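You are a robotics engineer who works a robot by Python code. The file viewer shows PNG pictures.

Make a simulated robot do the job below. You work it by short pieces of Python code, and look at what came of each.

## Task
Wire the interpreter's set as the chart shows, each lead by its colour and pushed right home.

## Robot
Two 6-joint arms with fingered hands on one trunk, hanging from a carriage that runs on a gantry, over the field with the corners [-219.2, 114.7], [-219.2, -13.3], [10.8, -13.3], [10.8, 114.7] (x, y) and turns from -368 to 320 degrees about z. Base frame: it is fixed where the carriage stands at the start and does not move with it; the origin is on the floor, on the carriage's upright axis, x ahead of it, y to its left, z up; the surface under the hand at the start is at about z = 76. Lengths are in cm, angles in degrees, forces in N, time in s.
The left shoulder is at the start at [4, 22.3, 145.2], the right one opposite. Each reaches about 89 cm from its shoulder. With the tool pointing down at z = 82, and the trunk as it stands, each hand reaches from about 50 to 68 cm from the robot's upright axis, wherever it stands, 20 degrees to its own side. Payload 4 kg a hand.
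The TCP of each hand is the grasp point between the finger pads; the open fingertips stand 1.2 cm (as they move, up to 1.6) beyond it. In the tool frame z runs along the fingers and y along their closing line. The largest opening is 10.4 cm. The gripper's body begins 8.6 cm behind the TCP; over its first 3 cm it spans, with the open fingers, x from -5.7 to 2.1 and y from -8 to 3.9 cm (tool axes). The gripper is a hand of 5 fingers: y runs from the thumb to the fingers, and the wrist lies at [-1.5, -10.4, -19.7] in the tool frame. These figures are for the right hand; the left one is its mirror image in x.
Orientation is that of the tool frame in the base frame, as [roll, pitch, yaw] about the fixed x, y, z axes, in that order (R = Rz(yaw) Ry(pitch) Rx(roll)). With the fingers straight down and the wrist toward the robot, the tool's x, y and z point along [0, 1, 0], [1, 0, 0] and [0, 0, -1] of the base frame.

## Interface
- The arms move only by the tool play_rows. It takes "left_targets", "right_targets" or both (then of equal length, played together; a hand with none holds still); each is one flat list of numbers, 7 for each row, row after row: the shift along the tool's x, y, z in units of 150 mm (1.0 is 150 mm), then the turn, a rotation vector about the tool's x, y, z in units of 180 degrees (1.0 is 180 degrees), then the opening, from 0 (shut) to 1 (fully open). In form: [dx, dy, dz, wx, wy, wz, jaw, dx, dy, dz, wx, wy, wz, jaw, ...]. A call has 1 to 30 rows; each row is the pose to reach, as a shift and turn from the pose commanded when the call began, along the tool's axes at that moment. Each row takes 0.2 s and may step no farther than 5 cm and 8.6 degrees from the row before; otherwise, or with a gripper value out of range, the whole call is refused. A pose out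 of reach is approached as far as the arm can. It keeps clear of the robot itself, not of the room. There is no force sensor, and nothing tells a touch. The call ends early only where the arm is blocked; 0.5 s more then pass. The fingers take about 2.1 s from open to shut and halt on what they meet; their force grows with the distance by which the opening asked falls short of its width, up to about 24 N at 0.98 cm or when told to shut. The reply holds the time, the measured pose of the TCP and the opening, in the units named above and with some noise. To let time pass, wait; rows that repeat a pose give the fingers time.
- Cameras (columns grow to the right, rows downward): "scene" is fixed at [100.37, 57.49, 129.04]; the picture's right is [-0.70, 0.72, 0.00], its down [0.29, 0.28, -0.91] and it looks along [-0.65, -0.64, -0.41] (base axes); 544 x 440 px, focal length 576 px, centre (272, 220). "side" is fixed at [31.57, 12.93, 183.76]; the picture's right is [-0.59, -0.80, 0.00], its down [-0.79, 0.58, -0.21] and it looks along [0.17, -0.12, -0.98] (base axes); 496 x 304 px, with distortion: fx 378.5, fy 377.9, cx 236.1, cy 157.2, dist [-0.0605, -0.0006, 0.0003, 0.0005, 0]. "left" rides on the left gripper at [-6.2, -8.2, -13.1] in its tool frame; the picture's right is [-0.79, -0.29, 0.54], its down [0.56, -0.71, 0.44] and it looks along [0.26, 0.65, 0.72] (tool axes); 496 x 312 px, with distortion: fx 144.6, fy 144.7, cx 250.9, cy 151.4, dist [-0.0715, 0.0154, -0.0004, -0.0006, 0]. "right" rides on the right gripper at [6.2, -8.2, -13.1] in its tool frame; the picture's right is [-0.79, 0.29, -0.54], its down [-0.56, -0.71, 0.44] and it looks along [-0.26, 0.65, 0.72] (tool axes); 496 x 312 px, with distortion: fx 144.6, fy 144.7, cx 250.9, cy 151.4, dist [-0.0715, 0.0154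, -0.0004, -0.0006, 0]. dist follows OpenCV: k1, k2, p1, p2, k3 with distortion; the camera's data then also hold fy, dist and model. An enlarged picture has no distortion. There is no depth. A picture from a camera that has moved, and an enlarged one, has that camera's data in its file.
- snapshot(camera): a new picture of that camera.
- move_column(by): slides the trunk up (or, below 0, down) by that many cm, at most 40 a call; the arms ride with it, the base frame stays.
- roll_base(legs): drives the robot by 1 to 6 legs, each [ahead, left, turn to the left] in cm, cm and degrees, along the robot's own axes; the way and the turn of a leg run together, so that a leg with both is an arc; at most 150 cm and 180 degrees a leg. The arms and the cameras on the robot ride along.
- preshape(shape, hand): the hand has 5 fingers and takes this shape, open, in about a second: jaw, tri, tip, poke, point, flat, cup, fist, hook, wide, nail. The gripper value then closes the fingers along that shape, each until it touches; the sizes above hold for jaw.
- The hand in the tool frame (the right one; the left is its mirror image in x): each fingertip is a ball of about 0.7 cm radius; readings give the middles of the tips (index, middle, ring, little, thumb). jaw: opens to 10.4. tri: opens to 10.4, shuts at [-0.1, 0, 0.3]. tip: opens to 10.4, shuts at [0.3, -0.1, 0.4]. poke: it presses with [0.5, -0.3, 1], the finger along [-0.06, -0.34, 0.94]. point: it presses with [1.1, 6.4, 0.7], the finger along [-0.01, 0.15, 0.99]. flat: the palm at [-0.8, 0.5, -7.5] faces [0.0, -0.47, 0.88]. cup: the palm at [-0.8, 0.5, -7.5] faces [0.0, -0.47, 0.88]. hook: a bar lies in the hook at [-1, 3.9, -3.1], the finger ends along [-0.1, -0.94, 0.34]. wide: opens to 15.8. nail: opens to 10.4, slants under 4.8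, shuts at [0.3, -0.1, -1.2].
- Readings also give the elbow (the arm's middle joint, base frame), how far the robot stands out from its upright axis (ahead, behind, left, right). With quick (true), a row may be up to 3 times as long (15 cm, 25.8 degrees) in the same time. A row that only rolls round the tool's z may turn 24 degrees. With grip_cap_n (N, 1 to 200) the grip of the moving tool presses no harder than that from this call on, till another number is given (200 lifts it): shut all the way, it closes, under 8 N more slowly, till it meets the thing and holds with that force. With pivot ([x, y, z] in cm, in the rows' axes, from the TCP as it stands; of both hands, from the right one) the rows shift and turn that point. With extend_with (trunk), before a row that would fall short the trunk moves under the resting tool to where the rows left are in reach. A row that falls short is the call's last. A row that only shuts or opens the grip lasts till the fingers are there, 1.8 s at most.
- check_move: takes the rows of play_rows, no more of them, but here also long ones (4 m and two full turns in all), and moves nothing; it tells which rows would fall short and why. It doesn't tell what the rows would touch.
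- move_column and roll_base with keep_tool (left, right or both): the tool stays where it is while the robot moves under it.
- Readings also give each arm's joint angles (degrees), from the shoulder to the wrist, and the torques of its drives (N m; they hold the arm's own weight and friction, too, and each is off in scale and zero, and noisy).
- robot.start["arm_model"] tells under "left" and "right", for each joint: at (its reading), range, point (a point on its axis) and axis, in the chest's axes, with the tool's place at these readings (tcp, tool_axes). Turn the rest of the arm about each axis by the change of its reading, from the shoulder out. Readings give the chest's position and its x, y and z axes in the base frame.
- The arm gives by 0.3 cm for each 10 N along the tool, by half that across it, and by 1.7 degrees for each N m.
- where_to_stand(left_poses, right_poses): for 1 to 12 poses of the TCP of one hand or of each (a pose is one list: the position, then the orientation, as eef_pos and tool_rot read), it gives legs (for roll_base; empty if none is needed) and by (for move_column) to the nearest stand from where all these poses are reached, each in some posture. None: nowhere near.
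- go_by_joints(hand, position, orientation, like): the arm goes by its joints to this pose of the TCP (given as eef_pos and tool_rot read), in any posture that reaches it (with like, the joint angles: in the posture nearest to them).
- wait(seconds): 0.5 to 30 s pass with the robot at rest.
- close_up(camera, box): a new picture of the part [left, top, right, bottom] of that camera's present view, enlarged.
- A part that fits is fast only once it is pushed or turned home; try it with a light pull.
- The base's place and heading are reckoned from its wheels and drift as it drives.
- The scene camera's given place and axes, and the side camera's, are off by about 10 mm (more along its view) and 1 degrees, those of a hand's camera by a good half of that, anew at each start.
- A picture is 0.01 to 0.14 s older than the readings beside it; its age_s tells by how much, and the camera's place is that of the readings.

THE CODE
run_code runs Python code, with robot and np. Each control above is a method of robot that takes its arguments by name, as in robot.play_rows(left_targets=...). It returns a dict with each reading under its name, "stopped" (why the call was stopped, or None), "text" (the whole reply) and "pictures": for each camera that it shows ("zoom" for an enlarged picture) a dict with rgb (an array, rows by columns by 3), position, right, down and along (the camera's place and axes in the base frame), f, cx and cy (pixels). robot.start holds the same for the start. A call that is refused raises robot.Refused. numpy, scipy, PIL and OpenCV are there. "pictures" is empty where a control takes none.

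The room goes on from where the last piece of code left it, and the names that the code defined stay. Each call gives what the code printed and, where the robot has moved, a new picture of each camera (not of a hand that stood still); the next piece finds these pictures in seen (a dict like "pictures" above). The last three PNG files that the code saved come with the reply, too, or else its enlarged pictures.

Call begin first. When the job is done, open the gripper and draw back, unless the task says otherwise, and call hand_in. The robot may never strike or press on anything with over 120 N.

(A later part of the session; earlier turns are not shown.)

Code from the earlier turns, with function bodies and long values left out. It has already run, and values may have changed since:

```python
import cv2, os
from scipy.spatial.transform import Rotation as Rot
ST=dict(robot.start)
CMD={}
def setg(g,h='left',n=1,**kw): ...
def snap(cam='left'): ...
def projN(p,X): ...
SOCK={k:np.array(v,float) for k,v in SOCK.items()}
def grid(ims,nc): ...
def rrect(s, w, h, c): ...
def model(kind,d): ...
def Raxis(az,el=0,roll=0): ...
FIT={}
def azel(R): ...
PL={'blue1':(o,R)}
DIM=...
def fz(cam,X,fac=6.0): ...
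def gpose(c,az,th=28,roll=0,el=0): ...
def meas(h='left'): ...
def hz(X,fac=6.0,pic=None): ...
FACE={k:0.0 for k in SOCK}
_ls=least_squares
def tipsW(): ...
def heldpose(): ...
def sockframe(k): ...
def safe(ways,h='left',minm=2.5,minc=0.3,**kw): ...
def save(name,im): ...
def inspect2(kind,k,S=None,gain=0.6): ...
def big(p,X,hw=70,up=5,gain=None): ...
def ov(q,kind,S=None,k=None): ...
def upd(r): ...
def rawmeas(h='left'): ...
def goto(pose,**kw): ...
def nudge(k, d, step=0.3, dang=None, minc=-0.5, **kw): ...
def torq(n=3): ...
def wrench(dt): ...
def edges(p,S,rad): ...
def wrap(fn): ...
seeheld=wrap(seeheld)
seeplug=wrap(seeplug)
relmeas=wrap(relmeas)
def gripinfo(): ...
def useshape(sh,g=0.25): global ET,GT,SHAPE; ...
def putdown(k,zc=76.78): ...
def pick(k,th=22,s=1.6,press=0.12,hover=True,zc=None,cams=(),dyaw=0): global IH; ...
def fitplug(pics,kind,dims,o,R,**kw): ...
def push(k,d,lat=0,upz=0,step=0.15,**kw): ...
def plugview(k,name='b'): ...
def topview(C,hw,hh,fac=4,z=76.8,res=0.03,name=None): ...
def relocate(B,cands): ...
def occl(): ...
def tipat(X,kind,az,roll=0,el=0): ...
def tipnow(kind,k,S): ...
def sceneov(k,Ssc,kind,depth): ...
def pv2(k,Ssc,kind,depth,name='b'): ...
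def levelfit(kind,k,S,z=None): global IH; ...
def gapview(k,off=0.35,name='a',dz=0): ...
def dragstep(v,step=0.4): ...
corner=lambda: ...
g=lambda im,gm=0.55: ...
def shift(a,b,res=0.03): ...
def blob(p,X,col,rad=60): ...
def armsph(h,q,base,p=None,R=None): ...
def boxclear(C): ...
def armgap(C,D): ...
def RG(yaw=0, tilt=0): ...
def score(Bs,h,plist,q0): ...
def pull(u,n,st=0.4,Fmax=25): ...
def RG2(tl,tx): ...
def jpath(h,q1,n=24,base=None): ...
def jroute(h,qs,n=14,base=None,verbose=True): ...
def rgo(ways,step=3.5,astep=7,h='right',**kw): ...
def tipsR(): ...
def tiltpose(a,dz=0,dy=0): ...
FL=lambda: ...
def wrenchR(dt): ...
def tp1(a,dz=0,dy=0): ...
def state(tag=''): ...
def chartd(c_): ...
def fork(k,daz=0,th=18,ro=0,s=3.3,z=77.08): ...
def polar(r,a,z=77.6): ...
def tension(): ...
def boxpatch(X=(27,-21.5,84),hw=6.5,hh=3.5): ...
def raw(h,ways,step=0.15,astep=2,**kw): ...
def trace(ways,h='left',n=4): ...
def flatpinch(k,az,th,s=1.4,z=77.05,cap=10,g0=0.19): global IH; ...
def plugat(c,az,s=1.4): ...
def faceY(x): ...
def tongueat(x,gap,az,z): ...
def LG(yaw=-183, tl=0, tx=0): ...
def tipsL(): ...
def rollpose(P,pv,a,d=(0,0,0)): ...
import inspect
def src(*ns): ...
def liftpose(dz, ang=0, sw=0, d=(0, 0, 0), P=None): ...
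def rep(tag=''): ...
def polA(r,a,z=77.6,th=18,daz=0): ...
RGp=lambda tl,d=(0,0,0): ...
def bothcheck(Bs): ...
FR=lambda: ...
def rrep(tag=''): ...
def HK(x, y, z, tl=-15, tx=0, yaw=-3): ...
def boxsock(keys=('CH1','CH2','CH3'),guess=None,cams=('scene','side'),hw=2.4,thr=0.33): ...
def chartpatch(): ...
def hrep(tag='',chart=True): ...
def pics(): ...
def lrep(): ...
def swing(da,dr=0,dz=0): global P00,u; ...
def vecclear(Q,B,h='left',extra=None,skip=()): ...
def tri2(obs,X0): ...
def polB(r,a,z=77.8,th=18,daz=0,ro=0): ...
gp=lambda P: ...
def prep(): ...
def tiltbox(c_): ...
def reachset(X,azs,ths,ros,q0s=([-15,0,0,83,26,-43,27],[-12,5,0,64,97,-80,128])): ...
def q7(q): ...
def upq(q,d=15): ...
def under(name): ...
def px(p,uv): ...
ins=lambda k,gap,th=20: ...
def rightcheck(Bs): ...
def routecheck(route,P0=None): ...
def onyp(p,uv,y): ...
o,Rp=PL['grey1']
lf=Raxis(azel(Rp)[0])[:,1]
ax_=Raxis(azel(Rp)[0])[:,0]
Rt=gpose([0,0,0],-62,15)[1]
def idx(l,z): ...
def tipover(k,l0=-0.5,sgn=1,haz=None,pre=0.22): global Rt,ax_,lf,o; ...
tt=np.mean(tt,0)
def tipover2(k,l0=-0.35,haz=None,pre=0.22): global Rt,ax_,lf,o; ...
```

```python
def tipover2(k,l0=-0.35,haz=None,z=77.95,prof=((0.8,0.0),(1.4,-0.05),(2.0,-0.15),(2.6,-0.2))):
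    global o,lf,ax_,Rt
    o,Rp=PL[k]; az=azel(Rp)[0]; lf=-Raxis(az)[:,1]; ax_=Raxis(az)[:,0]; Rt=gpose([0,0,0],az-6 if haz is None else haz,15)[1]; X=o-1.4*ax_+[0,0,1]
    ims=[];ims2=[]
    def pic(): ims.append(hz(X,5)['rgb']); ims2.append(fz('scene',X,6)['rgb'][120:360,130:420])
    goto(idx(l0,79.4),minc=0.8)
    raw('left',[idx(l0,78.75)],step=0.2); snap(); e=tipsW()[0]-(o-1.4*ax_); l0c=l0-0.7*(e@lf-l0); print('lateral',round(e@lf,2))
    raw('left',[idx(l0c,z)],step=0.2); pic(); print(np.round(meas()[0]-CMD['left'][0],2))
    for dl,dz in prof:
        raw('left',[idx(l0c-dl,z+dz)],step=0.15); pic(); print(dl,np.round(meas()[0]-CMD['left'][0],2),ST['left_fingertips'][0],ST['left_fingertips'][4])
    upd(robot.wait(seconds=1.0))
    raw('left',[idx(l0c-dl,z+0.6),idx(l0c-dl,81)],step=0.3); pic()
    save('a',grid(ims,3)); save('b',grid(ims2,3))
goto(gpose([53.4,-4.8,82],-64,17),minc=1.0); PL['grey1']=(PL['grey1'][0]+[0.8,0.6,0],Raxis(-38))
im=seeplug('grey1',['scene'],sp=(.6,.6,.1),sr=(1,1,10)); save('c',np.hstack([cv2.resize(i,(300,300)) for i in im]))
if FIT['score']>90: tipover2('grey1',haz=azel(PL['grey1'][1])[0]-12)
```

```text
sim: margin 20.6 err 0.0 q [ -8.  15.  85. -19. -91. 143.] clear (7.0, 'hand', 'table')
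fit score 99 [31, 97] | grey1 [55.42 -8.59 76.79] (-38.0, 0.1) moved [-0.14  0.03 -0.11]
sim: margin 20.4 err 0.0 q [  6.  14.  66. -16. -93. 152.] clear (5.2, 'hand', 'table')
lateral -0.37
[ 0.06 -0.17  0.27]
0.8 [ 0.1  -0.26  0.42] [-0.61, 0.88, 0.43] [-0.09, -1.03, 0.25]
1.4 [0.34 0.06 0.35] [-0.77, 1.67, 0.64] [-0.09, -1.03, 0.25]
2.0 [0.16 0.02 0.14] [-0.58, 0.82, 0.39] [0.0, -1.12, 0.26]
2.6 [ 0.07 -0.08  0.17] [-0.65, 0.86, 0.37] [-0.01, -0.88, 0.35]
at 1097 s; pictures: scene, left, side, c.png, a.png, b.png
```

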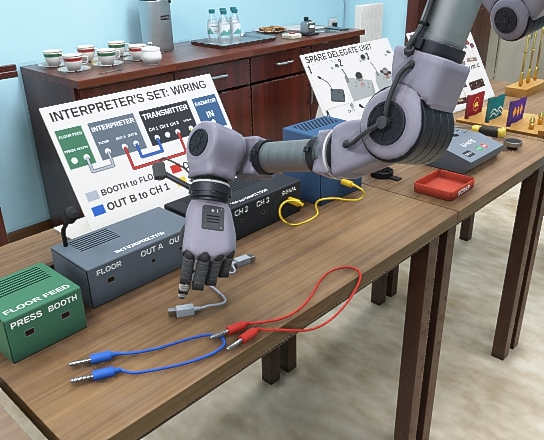

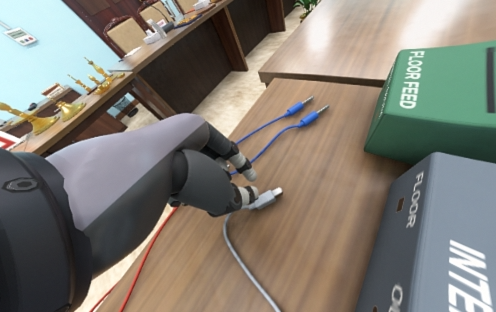

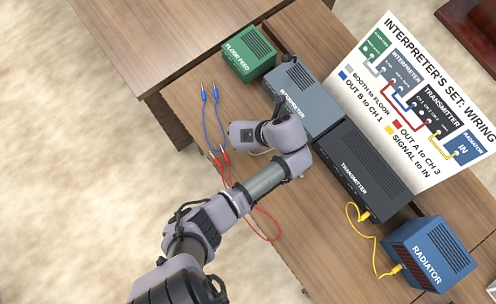

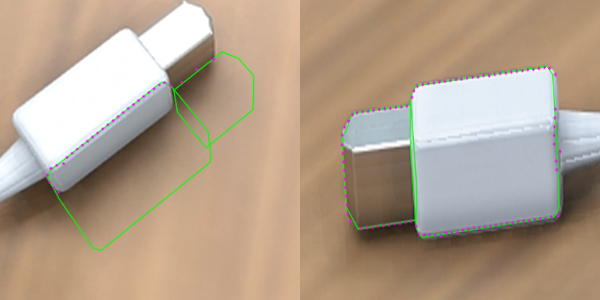

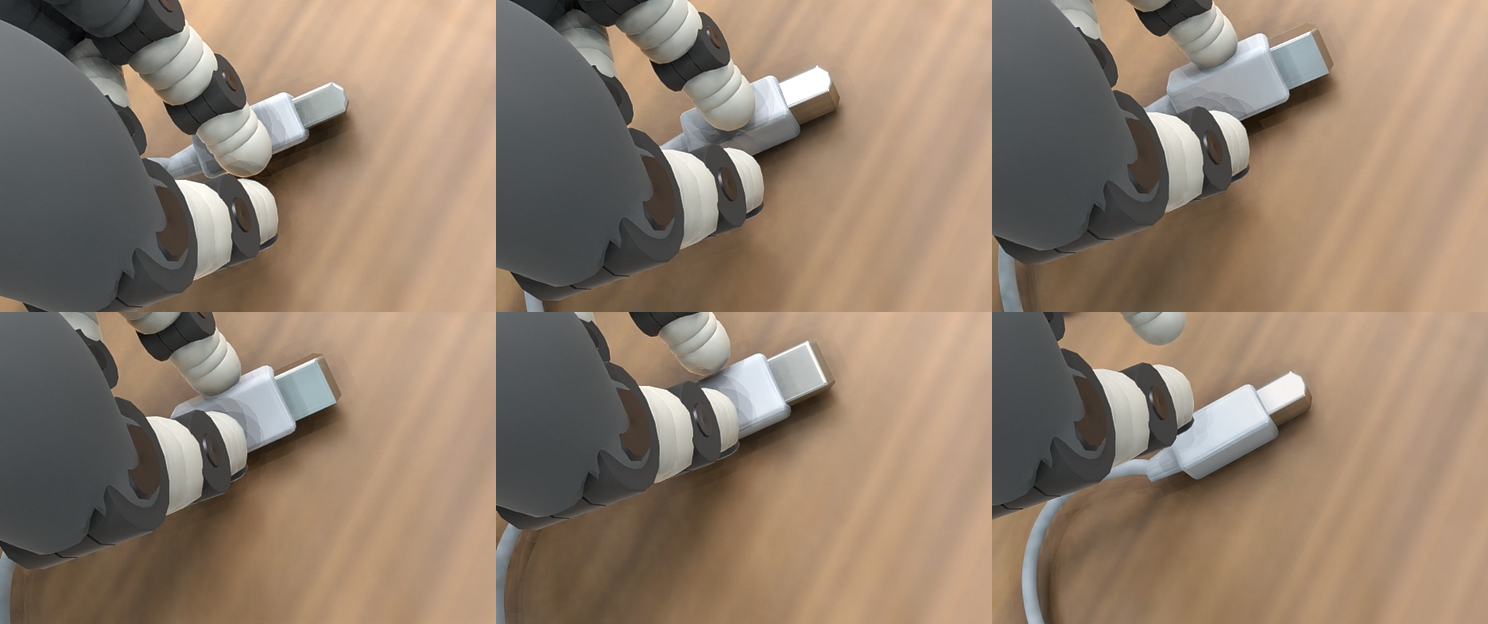

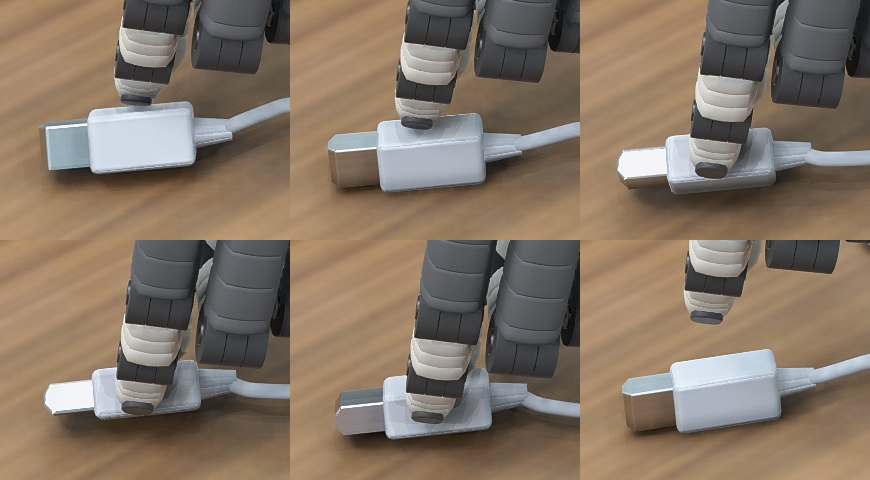

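```python
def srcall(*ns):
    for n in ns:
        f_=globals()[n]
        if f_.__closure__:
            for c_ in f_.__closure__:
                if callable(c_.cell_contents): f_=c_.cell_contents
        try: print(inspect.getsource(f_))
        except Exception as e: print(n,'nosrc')
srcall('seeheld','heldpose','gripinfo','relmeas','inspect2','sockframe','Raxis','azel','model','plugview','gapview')
```

```text
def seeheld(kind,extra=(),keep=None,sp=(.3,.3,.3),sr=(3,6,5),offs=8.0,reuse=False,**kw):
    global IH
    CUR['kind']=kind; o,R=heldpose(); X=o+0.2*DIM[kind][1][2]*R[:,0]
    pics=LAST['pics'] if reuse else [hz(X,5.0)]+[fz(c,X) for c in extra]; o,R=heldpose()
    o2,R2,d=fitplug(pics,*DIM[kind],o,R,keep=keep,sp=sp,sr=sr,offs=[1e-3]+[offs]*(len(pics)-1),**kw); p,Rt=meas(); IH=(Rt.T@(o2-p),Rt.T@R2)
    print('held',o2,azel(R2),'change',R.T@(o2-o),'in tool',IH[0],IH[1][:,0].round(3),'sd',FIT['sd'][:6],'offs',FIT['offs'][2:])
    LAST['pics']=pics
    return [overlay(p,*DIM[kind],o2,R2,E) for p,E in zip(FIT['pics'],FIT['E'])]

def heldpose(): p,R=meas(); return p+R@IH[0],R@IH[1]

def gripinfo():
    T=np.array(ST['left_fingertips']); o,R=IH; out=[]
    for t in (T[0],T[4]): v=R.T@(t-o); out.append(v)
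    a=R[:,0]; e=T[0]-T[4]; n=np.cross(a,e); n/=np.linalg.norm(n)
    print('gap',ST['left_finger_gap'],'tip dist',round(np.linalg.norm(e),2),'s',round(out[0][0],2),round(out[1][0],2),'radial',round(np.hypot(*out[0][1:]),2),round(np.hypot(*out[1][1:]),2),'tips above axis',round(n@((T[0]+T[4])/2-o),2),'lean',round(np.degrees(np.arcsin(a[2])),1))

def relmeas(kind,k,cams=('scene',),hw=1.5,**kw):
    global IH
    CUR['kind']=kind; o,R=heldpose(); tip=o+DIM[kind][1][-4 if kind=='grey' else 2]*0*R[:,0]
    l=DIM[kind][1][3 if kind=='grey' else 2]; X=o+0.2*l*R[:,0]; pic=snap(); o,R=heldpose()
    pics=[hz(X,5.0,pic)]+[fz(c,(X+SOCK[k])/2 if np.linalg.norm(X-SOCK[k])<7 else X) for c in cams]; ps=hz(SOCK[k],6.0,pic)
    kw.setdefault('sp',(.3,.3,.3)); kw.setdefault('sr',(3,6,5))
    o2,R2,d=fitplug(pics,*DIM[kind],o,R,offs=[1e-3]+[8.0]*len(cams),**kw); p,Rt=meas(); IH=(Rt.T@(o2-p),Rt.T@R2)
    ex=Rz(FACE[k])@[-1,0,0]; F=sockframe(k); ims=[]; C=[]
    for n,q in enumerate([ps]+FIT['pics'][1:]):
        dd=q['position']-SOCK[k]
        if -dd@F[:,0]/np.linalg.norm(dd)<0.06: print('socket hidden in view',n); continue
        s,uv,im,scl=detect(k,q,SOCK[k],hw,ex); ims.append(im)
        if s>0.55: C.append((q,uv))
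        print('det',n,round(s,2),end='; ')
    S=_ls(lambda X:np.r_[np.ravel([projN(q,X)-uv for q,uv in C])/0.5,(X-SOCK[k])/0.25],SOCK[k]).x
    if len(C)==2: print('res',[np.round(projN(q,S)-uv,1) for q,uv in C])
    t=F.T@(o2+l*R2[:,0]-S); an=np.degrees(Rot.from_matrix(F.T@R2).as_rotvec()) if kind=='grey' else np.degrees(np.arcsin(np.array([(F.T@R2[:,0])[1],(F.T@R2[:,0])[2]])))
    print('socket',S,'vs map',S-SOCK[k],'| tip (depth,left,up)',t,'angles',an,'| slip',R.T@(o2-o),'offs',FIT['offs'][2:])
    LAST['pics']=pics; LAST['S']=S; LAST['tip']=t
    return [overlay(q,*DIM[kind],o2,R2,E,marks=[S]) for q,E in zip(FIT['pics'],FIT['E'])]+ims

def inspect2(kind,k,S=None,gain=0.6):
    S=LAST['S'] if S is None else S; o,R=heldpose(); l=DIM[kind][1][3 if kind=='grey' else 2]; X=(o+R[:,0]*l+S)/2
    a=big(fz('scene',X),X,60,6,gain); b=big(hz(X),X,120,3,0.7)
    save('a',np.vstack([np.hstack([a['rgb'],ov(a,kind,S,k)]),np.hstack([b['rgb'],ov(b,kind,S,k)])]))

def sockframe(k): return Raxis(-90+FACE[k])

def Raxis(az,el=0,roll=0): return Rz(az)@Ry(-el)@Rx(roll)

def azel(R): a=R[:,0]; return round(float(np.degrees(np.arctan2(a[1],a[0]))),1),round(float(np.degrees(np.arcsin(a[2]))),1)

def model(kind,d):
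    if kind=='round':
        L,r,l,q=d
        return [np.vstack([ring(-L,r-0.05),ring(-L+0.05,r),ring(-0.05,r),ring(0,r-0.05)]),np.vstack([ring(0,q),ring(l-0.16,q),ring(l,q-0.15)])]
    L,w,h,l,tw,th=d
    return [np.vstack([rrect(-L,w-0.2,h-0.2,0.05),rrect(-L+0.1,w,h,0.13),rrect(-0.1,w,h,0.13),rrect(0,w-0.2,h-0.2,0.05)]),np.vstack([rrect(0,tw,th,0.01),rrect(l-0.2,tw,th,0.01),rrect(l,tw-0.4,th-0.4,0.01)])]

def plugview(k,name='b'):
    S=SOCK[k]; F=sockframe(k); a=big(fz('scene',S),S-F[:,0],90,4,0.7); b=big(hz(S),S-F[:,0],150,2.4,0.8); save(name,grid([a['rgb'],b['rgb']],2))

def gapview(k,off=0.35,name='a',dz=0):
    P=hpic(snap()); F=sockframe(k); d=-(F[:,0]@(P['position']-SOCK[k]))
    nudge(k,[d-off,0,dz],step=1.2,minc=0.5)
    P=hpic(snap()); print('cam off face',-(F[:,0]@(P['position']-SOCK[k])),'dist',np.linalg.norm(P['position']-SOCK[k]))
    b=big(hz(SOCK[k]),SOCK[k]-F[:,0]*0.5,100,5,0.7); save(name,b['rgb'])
at 1097 s; pictures: none, as the robot has not moved
```

```python
DIMS=('flat',[2.75,1.25,1.55,1.32,0.8,1.2]); DIMF=('flat',[2.75,1.55,1.25,1.32,1.2,0.8])
setg(0.26,n=2,grip_cap_n=200)
ways=[gpose([53,-6,85],-70,17),gpose([49,-7,85],-110,19),gpose([44,-9,84],-150,20),gpose([41,-11,81.5],-178,20)]
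safe(ways,step=2.5,astep=8,minc=1.0)
save('a',topview((45,-9),14,9,fac=2.8,z=76.7,res=0.03)); save('b',hz([37.5,-12,77],4)['rgb']); save('c',fz('scene',[38,-12,77],6)['rgb'])
```

```text
sim: margin 18.9 err 0.0 q [-18.  24.  96.  27. -40.  28.] clear (4.3, 'hand', 'interp')
at 1102 s; pictures: scene, left, side, a.png, b.png, c.png
```

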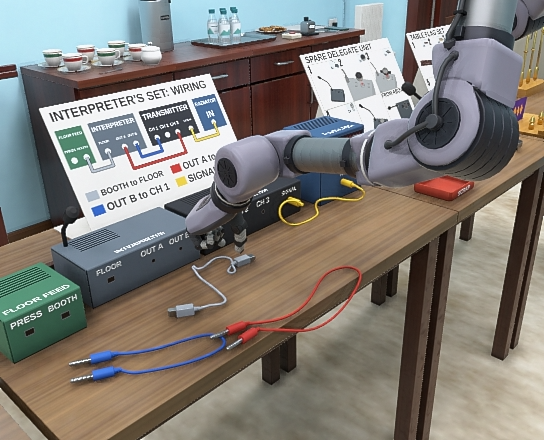

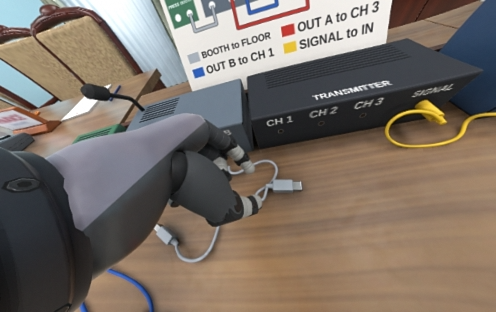

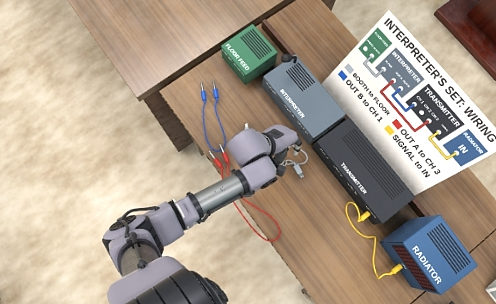

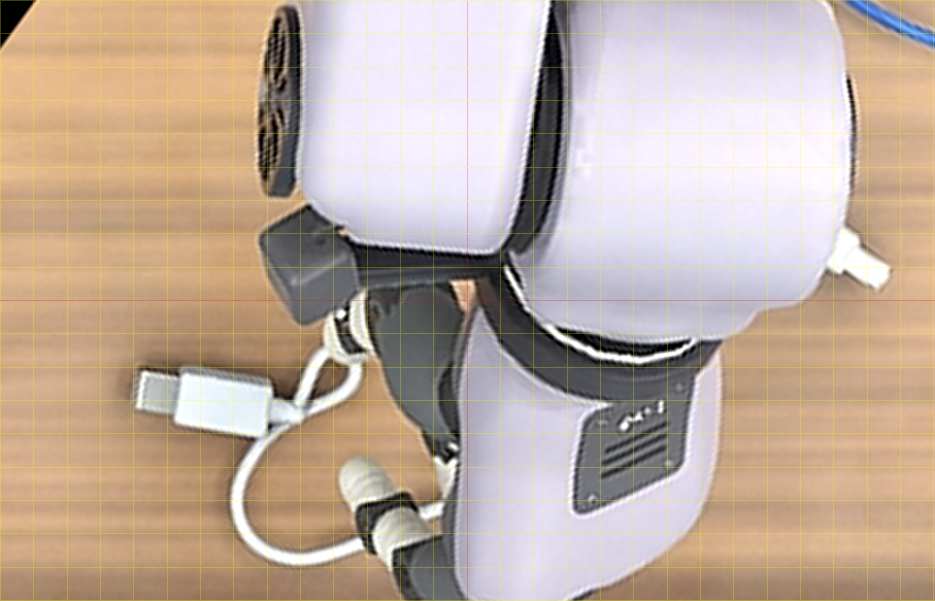

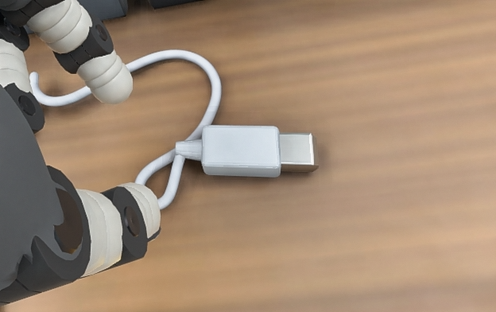

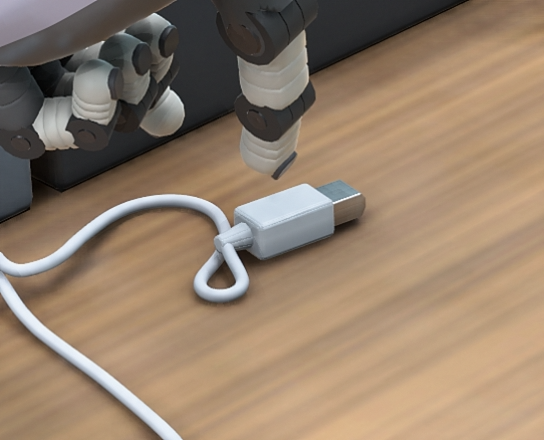

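```python
DIM['grey']=DIMF; PL['grey2']=(np.array([36.35,-11.85,76.83]),Raxis(173))
ims=seeplug('grey2',['scene','side'],sp=(.5,.5,.1),sr=(6,4,8)); o,Rp=PL['grey2']; print('roll',np.degrees(np.arcsin(Rp[2,1])))
save('a',np.hstack([cv2.resize(i,(400,330)) for i in ims]))
az=azel(Rp)[0]; az=az-360 if az>0 else az
c=o-1.25*Rp[:,0]; c[2]=76.97
setg(0.21,n=2,grip_cap_n=200); goto(gpose(c+[0,0,2.0],az,20),minc=0.8); im1=hz(c,5)['rgb']; safe([gpose(c,az,20)],step=0.4,minc=0.8); im2=hz(c,5)['rgb']; print(np.round(tipsW(),2))
setg(0.0,n=3,grip_cap_n=5); setg(0.0,n=2,grip_cap_n=12); snap(); print('pinch',ST['left_finger_gap'],np.round(tipsW(),2)); im3=hz(c,5)['rgb']
p,R=meas(); IH=(R.T@(o-p),R.T@Rp)
p,R=CMD['left']; safe([(p+[0,0.5,3.0],R)],step=0.6,minc=0.8); ims=seeheld('grey',['scene'],sr=(6,6,8)); gripinfo()
save('b',np.hstack([im1,im2,im3])); save('c',np.hstack([cv2.resize(i,(450,350)) for i in ims]))
```

```text
fit score 145 [83, 76, 50] | grey2 [ 36.24 -11.82  76.79] (169.8, -0.9) moved [-0.11  0.03 -0.04]
roll -1.767943257512899
sim: margin 30.6 err 0.0 q [-12.  21.  90.  37. -43.   6.] clear (2.4, 'hand', 'trans')
sim: margin 30.6 err 0.0 q [-12.  21.  90.  37. -43.   6.] clear (2.4, 'hand', 'trans')
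sim: margin 29.4 err 0.0 q [-10.  19.  85.  38. -41.   3.] clear (2.1, 'hand', 'table')
[[ 37.27 -13.66  77.01]
 [ 37.8  -10.02  77.14]]
pinch 1.16 [[ 37.35 -13.16  77.01]
 [ 37.86 -10.75  77.14]]
sim: margin 30.4 err 0.0 q [-13.  21.  92.  36. -44.   8.] clear (2.7, 'hand', 'trans')
fit score 80 [63, 61] | held [ 36.38 -11.4   79.77] (164.2, -0.6) change [-0.22 -0.1  -0.11] in tool [-1.19 -0.23  1.09] [-0.88 -0.33  0.35] sd [0.01 0.02 0.05 0.87 0.31 0.27] offs [5.41 2.03]
gap 1.21 tip dist 2.44 s -1.2 -1.07 radial 1.16 1.41 tips above axis 0.4 lean 20.4
at 1110 s; pictures: scene, left, side, a.png, b.png, c.png
```

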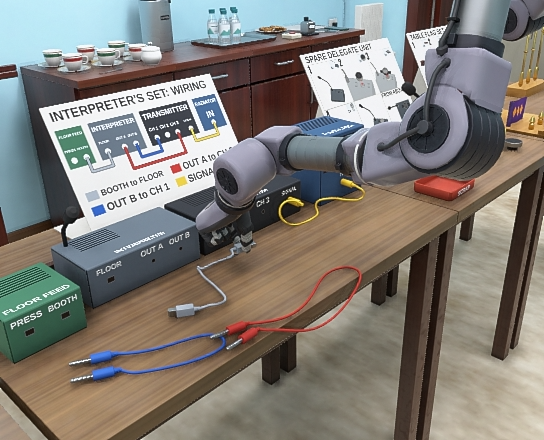

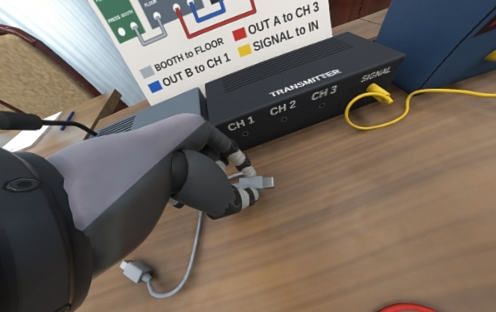

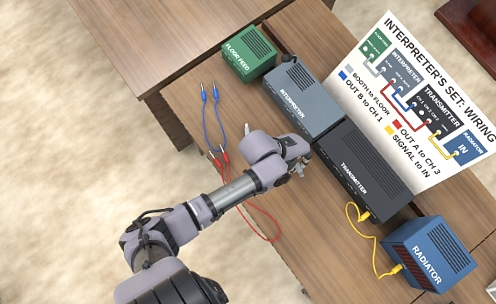

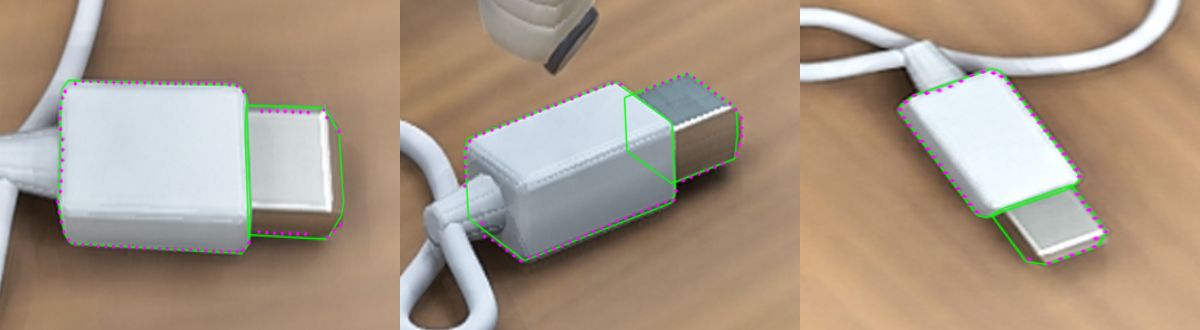

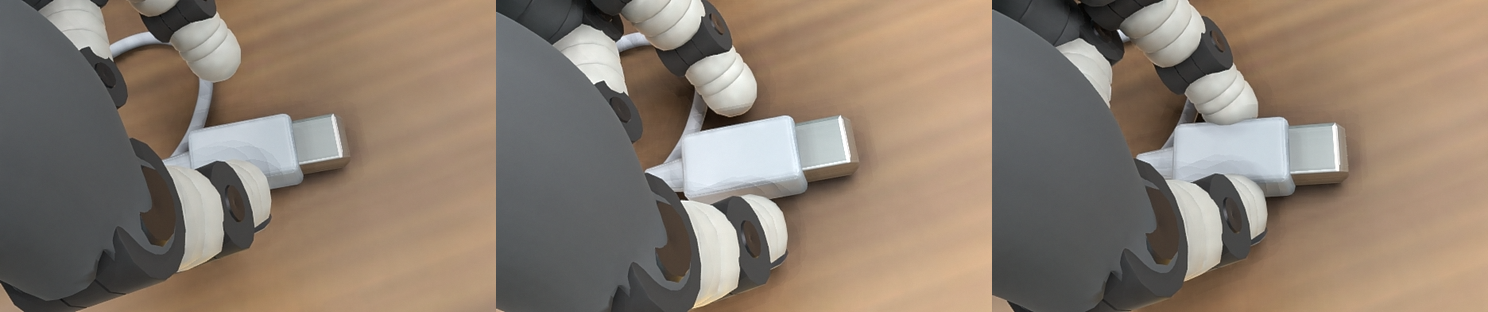

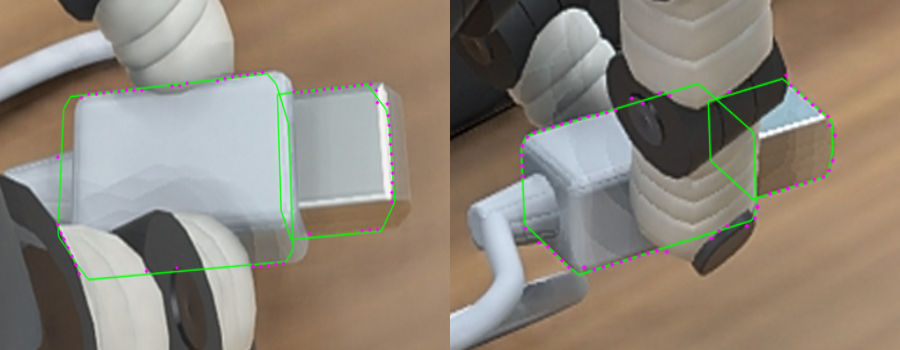

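```python
_model0=model
def model(kind,d):
    if kind=='round': return _model0(kind,d)
    L,w,h,l,tw,th=d; cw,ch=(0,0.44) if tw>th else (0.44,0)
    return [np.vstack([rrect(-L,w-0.2,h-0.2,0.05),rrect(-L+0.1,w,h,0.13),rrect(-0.1,w,h,0.13),rrect(0,w-0.2,h-0.2,0.05)]),np.vstack([rrect(0,tw,th,0.01),rrect(l-0.22,tw,th,0.01),rrect(l,tw-cw,th-ch,0.01)])]
notip=lambda n,part,X,uv:not(part==1 and (X[0]>1.0 or X[2]<-0.1))
def toolR(o,R): Rt=R@IH[1].T; return np.array(o,float)-Rt@IH[0],Rt
S=SOCK['FLOOR']
ways=[toolR([40,-10,85],Raxis(-180)),toolR([48,-10,88],Raxis(-135)),toolR([57,-12,87],Raxis(-90)),toolR([59.0,-13.3,81.5],Raxis(-68))]
safe(ways,step=2.0,astep=7,minc=1.0)
ims=relmeas('grey','FLOOR',keep=notip,sr=(6,6,6)); gripinfo(); save('a',grid([cv2.resize(i,(450,350)) for i in ims],2))
```

```text
sim: margin 28.1 err 0.0 q [  6.  18.  66. -19. -83. 143.] clear (4.2, 'hand', 'trans')
fit score 47 [49, 36] | det 0 0.11; det 1 0.89; socket [ 60.34 -19.03  80.11] vs map [-0.02  0.07 -0.09] | tip (depth,left,up) [-4.47 -0.68  1.42] angles [-1.68 -4.11 23.67] | slip [0.18 0.06 0.  ] offs [-2.27 -3.31]
gap 1.21 tip dist 2.54 s -1.32 -1.19 radial 1.17 1.55 tips above axis 0.48 lean 16.7
at 1115 s; pictures: scene, left, side, a.png
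```

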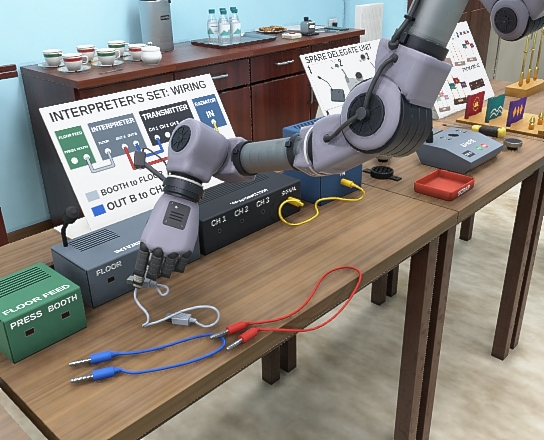

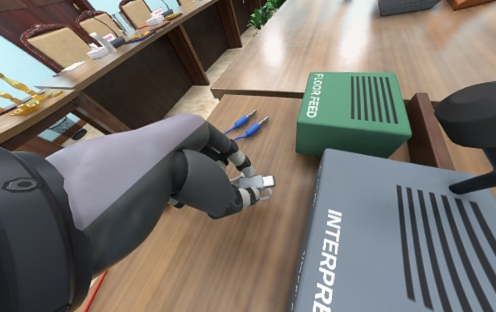

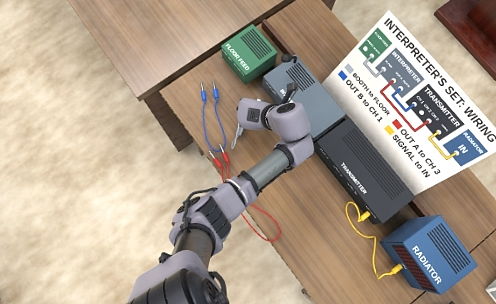

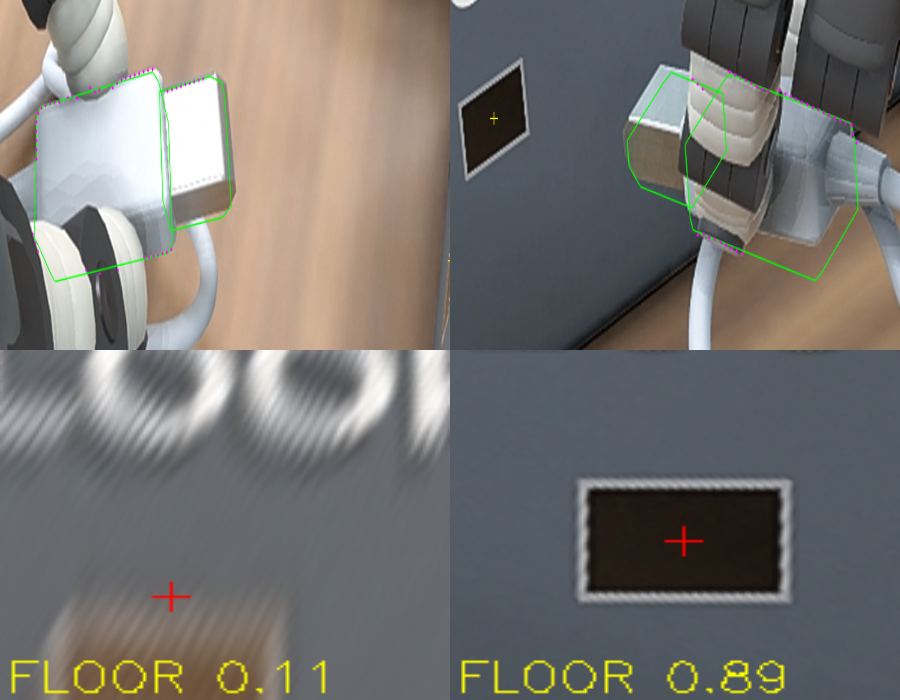

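```python
o,Rp=heldpose(); X=o-1.0*Rp[:,0]; pa=hz(X,6); pb=fz('scene',X,6); pc=fz('side',X,6)
save('a',np.hstack([big(pa,X,110,3.5,0.9)['rgb'],big(pb,X,110,3.5,0.8)['rgb']])); save('b',fz('scene',[58,-8,78],2.6)['rgb']); print(ST['left_fingertips'])
```

```text
[[-0.62, 1.17, 0.38], [0.99, -0.24, -5.81], [2.71, -0.39, -6.47], [4.26, -0.68, -7.02], [0.02, -1.28, 0.25]]
at 1115 s; pictures: a.png, b.png
```

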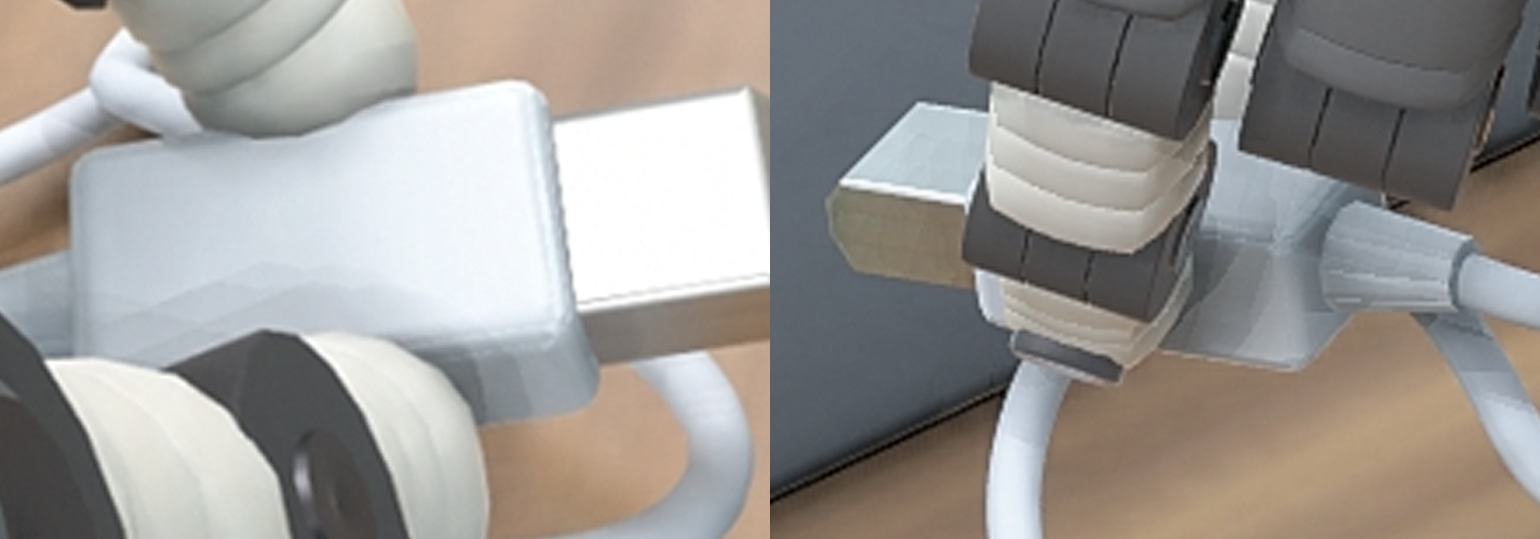

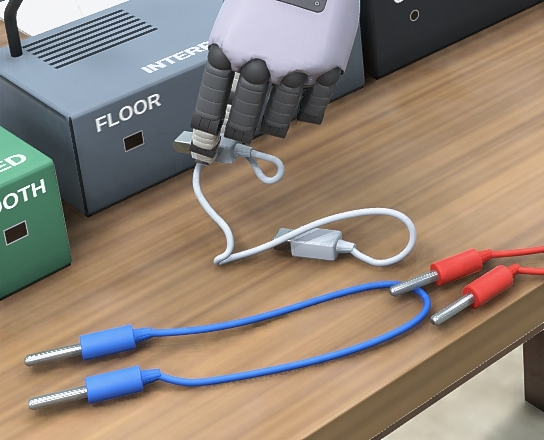

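```python
from scipy.ndimage import map_coordinates
TL_,TW_,TT_=1.10,0.6,0.4
SEG={'tl':([0.05,TW_,TT_],[TL_,TW_,TT_]),'tr':([0.05,-TW_,TT_],[TL_,-TW_,TT_]),'tf':([TL_,-TW_,TT_],[TL_,TW_,TT_]),
     'bl':([0.05,TW_,-TT_],[TL_,TW_,-TT_]),'br':([0.05,-TW_,-TT_],[TL_,-TW_,-TT_]),
     'nl':([1.32,TW_,-0.18],[1.32,TW_,0.18]),'nr':([1.32,-TW_,-0.18],[1.32,-TW_,0.18]),'nt':([1.32,-TW_,0.18],[1.32,TW_,0.18]),
     'cl':([TL_,TW_,TT_],[1.32,TW_,0.18]),'cl2':([TL_,TW_,-TT_],[1.32,TW_,-0.18]),'cr':([TL_,-TW_,TT_],[1.32,-TW_,0.18]),'cr2':([TL_,-TW_,-TT_],[1.32,-TW_,-0.18])}
for sy,a in ((1,'L'),(-1,'R')):
    for sz,b_ in ((1,'T'),(-1,'B')): SEG[a+b_]=([-2.62,sy*0.737,sz*0.587],[-0.13,sy*0.737,sz*0.587])
    SEG[a+'r']=([-2.72,sy*0.737,-0.5],[-2.72,sy*0.737,0.5]); SEG[a+'f']=([-0.03,sy*0.737,-0.5],[-0.03,sy*0.737,0.5])
for sz,b_ in ((1,'T'),(-1,'B')): SEG[b_+'r']=([-2.72,-0.65,sz*0.587],[-2.72,0.65,sz*0.587]); SEG[b_+'f']=([-0.03,-0.65,sz*0.587],[-0.03,0.65,sz*0.587])
def wire(q,o,R,S=None,k=None,ticks=True):
    im=q['rgb'].copy()
    for n,(a,b) in SEG.items():
        u=projN(q,o+np.array([a,b])@R.T); cv2.line(im,tuple(np.round(u[0]*8).astype(int)),tuple(np.round(u[1]*8).astype(int)),(0,200,0),1,cv2.LINE_AA,3)
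    u=projN(q,o+np.array([-3.75,0,0])@R.T); cv2.drawMarker(im,tuple(np.round(u).astype(int)),(0,200,0),cv2.MARKER_CROSS,10,1)
    if S is not None: cv2.polylines(im,[np.round(projN(q,S+rrect(0,1.3,0.9,0.01)@sockframe(k).T)*8).astype(np.int32)],True,(255,0,255),1,cv2.LINE_AA,3)
    return im
def ticks(im,step=100):
    im=im.copy()
    for x in range(0,im.shape[1],step):
        for y in range(0,im.shape[0],step): cv2.drawMarker(im,(x,y),(255,0,0),cv2.MARKER_CROSS,6,1)
    return im
o,Rp=heldpose(); X=o-0.9*Rp[:,0]; pa=hz(X,6); pb=fz('scene',X,6); qa_=big(pa,X,150,2.8,0.9); qb_=big(pb,X,100,4.2,0.8)
save('a',np.hstack([ticks(qa_['rgb']),wire(qa_,o,Rp)])); save('b',np.hstack([ticks(qb_['rgb']),wire(qb_,o,Rp)]))
```

```text
at 1115 s; pictures: a.png, b.png
```

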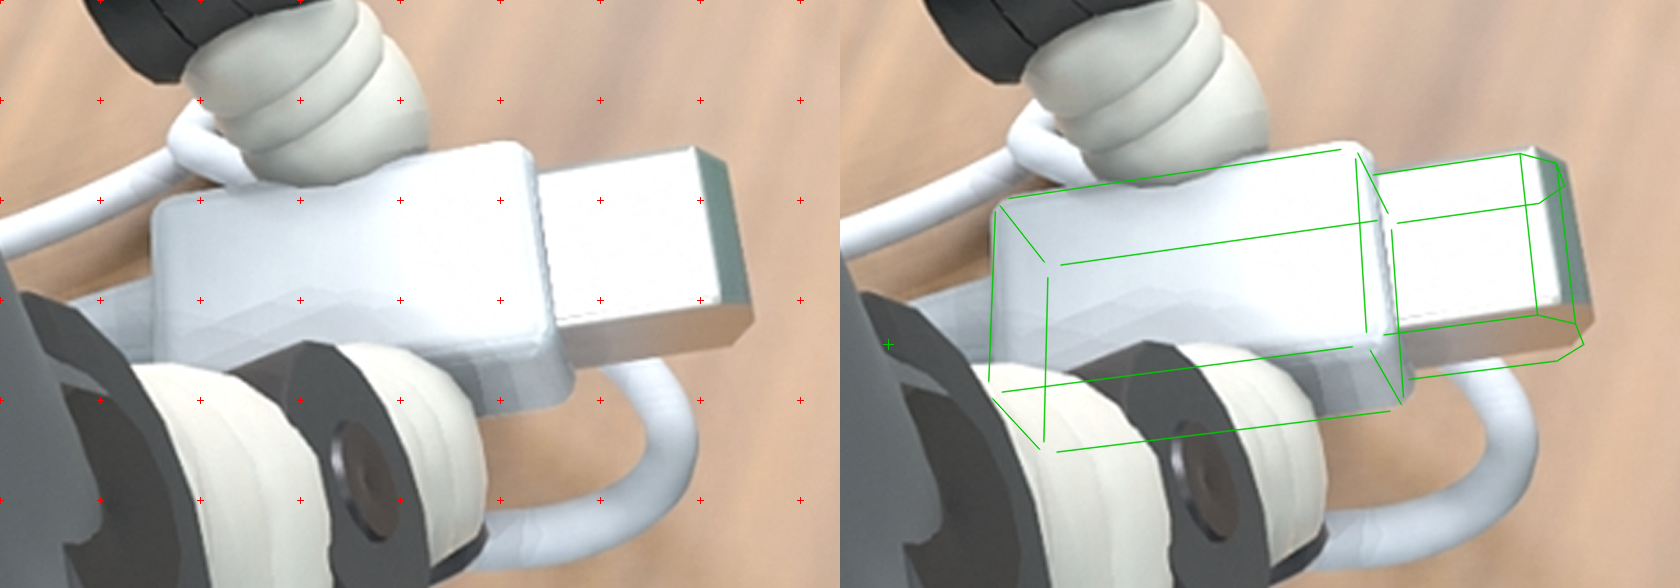

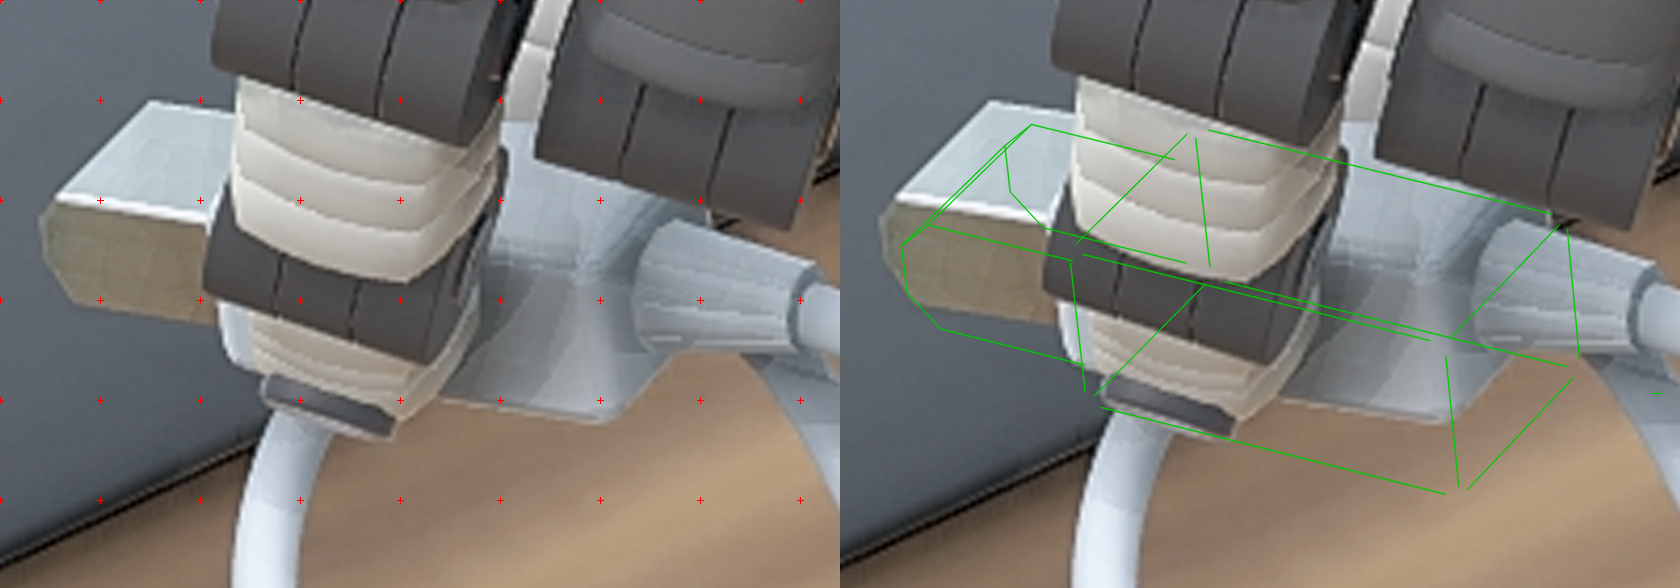

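```python
PT={'TFL':[1.1,.6,.4],'TFR':[1.1,-.6,.4],'BFL':[1.1,.6,-.4],'BFR':[1.1,-.6,-.4],'NTL':[1.32,.6,.18],'NTR':[1.32,-.6,.18],'NBL':[1.32,.6,-.18],'NBR':[1.32,-.6,-.18],'boot':[-3.75,0,0]}
def manfit(views,o,R,offsd=(0.01,25),free=False,scale=1.5):
    # views: (camera, [(name,uv)]); a name from PT is a point, one from SEG an edge
    def un(x): return o+R@x[:3],R@Rot.from_rotvec(np.radians(x[3:6])).as_matrix()
    def res(x):
        oo,RR=un(x); r=[]; sc=np.array([1+x[-3],1+x[-2],1+x[-1]])
        for n,(q,obs) in enumerate(views):
            for nm,uv in obs:
                uv=np.array(uv)-x[6+2*n:8+2*n]
                if nm in PT: r+=list((projN(q,oo+RR@(np.array(PT[nm])*(sc if nm!='boot' else 1)))-uv)/(scale*(3 if nm=='boot' else 1)))
                else:
                    a,b=projN(q,oo+(np.array(SEG[nm])*(sc if nm[0].islower() else 1))@RR.T); t=(b-a)/np.linalg.norm(b-a); e=(uv-a)@[-t[1],t[0]]
                    if nm[0].isupper():
                        cen_=projN(q,oo+RR@np.array([-1.4,0,0])); e-=np.sign((a-cen_)@[-t[1],t[0]])*0.03*q['f']/np.linalg.norm(oo-q['position'])*0
                    r.append(e/scale)
        return np.r_[r,x[6:6+2*len(views)]/np.repeat(offsd[:len(views)],2),x[-3:]/(0.1 if free else 1e-5)]
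    s=_ls(res,np.zeros(9+2*len(views)),loss='soft_l1'); oo,RR=un(s.x); sd=np.sqrt(np.diag(np.linalg.inv(s.jac.T@s.jac)))
    print('o',np.round(oo,2),'azel',azel(RR),'roll',round(np.degrees(np.arcsin(RR[2,1])),1),'offs',np.round(s.x[6:-3],1),'dims',np.round(s.x[-3:],3),'rms',round(np.sqrt(np.mean(s.fun**2))*scale,1),'sd',np.round(sd[:6],2)); return oo,RR,s.x[6:-3]
obsA=[('TFL',(692,149)),('TFR',(720,301)),('NTL',(727,163)),('NTR',(751,304)),('NBR',(755,319)),('BFR',(733,345)),('tl',(540,175)),('tr',(560,322)),('br',(578,367)),('LT',(170,196)),('LT',(500,142)),('RB',(490,417)),('RB',(560,407)),('Tr',(153,260)),('Tr',(154,340))]
obsB=[('TFL',(55,199)),('TFR',(152,100)),('NTL',(38,220)),('NBL',(44,265)),('BFL',(74,304)),('tl',(208,222)),('bl',(215,324)),('tr',(232,113)),('LB',(450,399)),('LB',(595,423)),('Br',(640,387)),('boot',(808,292))]
manfit([(qa_,obsA),(qb_,obsB)],o,Rp); o2,R2,of=manfit([(qa_,obsA),(qb_,obsB)],o,Rp,free=True)
save('a',np.hstack([wire(qa_,o2,R2),wire(dict(qb_,cx=qb_['cx']+of[2],cy=qb_['cy']+of[3]),o2,R2)]))
```

```text
o [ 59.11 -13.5   81.67] azel (-63.4, -0.0) roll -2.7 offs [ -0.    0.  -12.8  -6. ] dims [ 0. -0. -0.] rms 4.1 sd [0.01 0.02 0.04 0.78 0.22 0.19]
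o [ 59.1  -13.5   81.66] azel (-63.6, -0.2) roll -3.3 offs [ -0.    0.  -15.2  -6.2] dims [-0.   -0.07 -0.04] rms 2.6 sd [0.02 0.03 0.06 0.57 0.22 0.17]
at 1115 s; pictures: a.png
```

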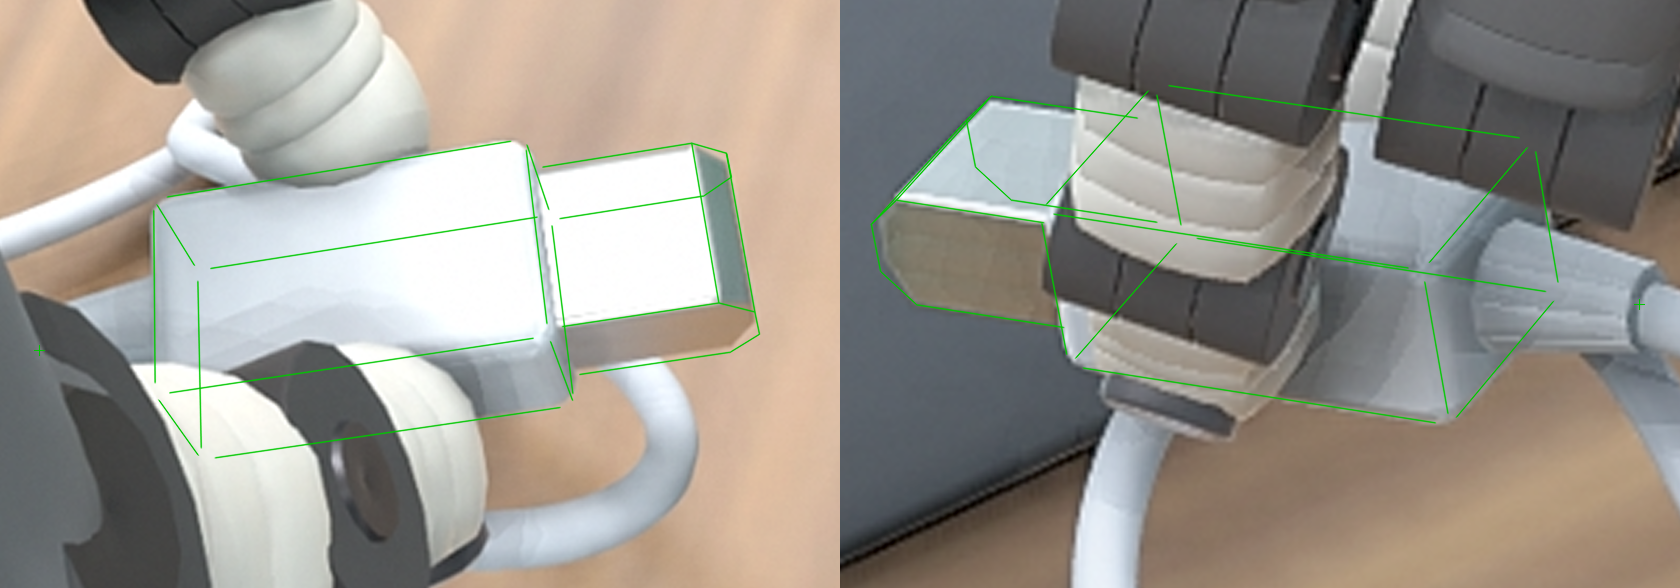

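```python
for k_ in PT:
    if k_!='boot': PT[k_]=list(np.array(PT[k_])*[1,0.56/0.6,0.385/0.4])
for k_ in SEG:
    if k_[0].islower(): SEG[k_]=tuple(list(np.array(v)*[1,0.56/0.6,0.385/0.4]) for v in SEG[k_])
DIMF=('flat',[2.75,1.55,1.25,1.32,1.12,0.77]); DIM['grey']=DIMF
p,R=meas(); IH=(R.T@(o2-p),R.T@R2)
def preF(k,gap,l=0,u_=0,S=None,el=0,daz=0,roll=0):
    F=sockframe(k); S=SOCK[k] if S is None else S; Rp=Raxis(-90+FACE[k]+daz,el,roll); return toolR(S+F@np.array([-gap,l,u_])-1.32*Rp[:,0],Rp)
def mouth(k,name='a',hwS=70,hwH=120):
    global QA,QB
    pic=snap(); o,Rp=heldpose(); S=SOCK[k]; X=(o+1.0*Rp[:,0]+S)/2-0.2*Rp[:,0]
    QA=big(hz(X,6,pic),X,hwH,420/hwH,0.9); QB=big(fz('scene',X,6),X,hwS,420/hwS,0.7)
    save(name,np.vstack([np.hstack([ticks(QB['rgb']),wire(QB,o,Rp,S,k)]),np.hstack([ticks(QA['rgb']),wire(QA,o,Rp,S,k)])])); print('tip',np.round(sockframe(k).T@(o+1.32*Rp[:,0]-S),2),azel(Rp),'roll',round(np.degrees(np.arcsin(Rp[2,1])),1))
safe([preF('FLOOR',2.5)],step=1.0,astep=5,minc=0.3); goto(preF('FLOOR',0.55),step=0.5,minc=0.2); mouth('FLOOR')
```

```text
sim: margin 28.5 err 0.0 q [  0.  21.  66. -22. -63. 127.] clear (4.5, 'hand', 'green')
sim: margin 30.3 err 0.0 q [  4.  20.  61. -23. -62. 126.] clear (2.6, 'thumb', 'interp')
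tip [-0.62  0.03 -0.06] (-90.0, -0.3) roll -0.0
at 1118 s; pictures: scene, left, side, a.png
```

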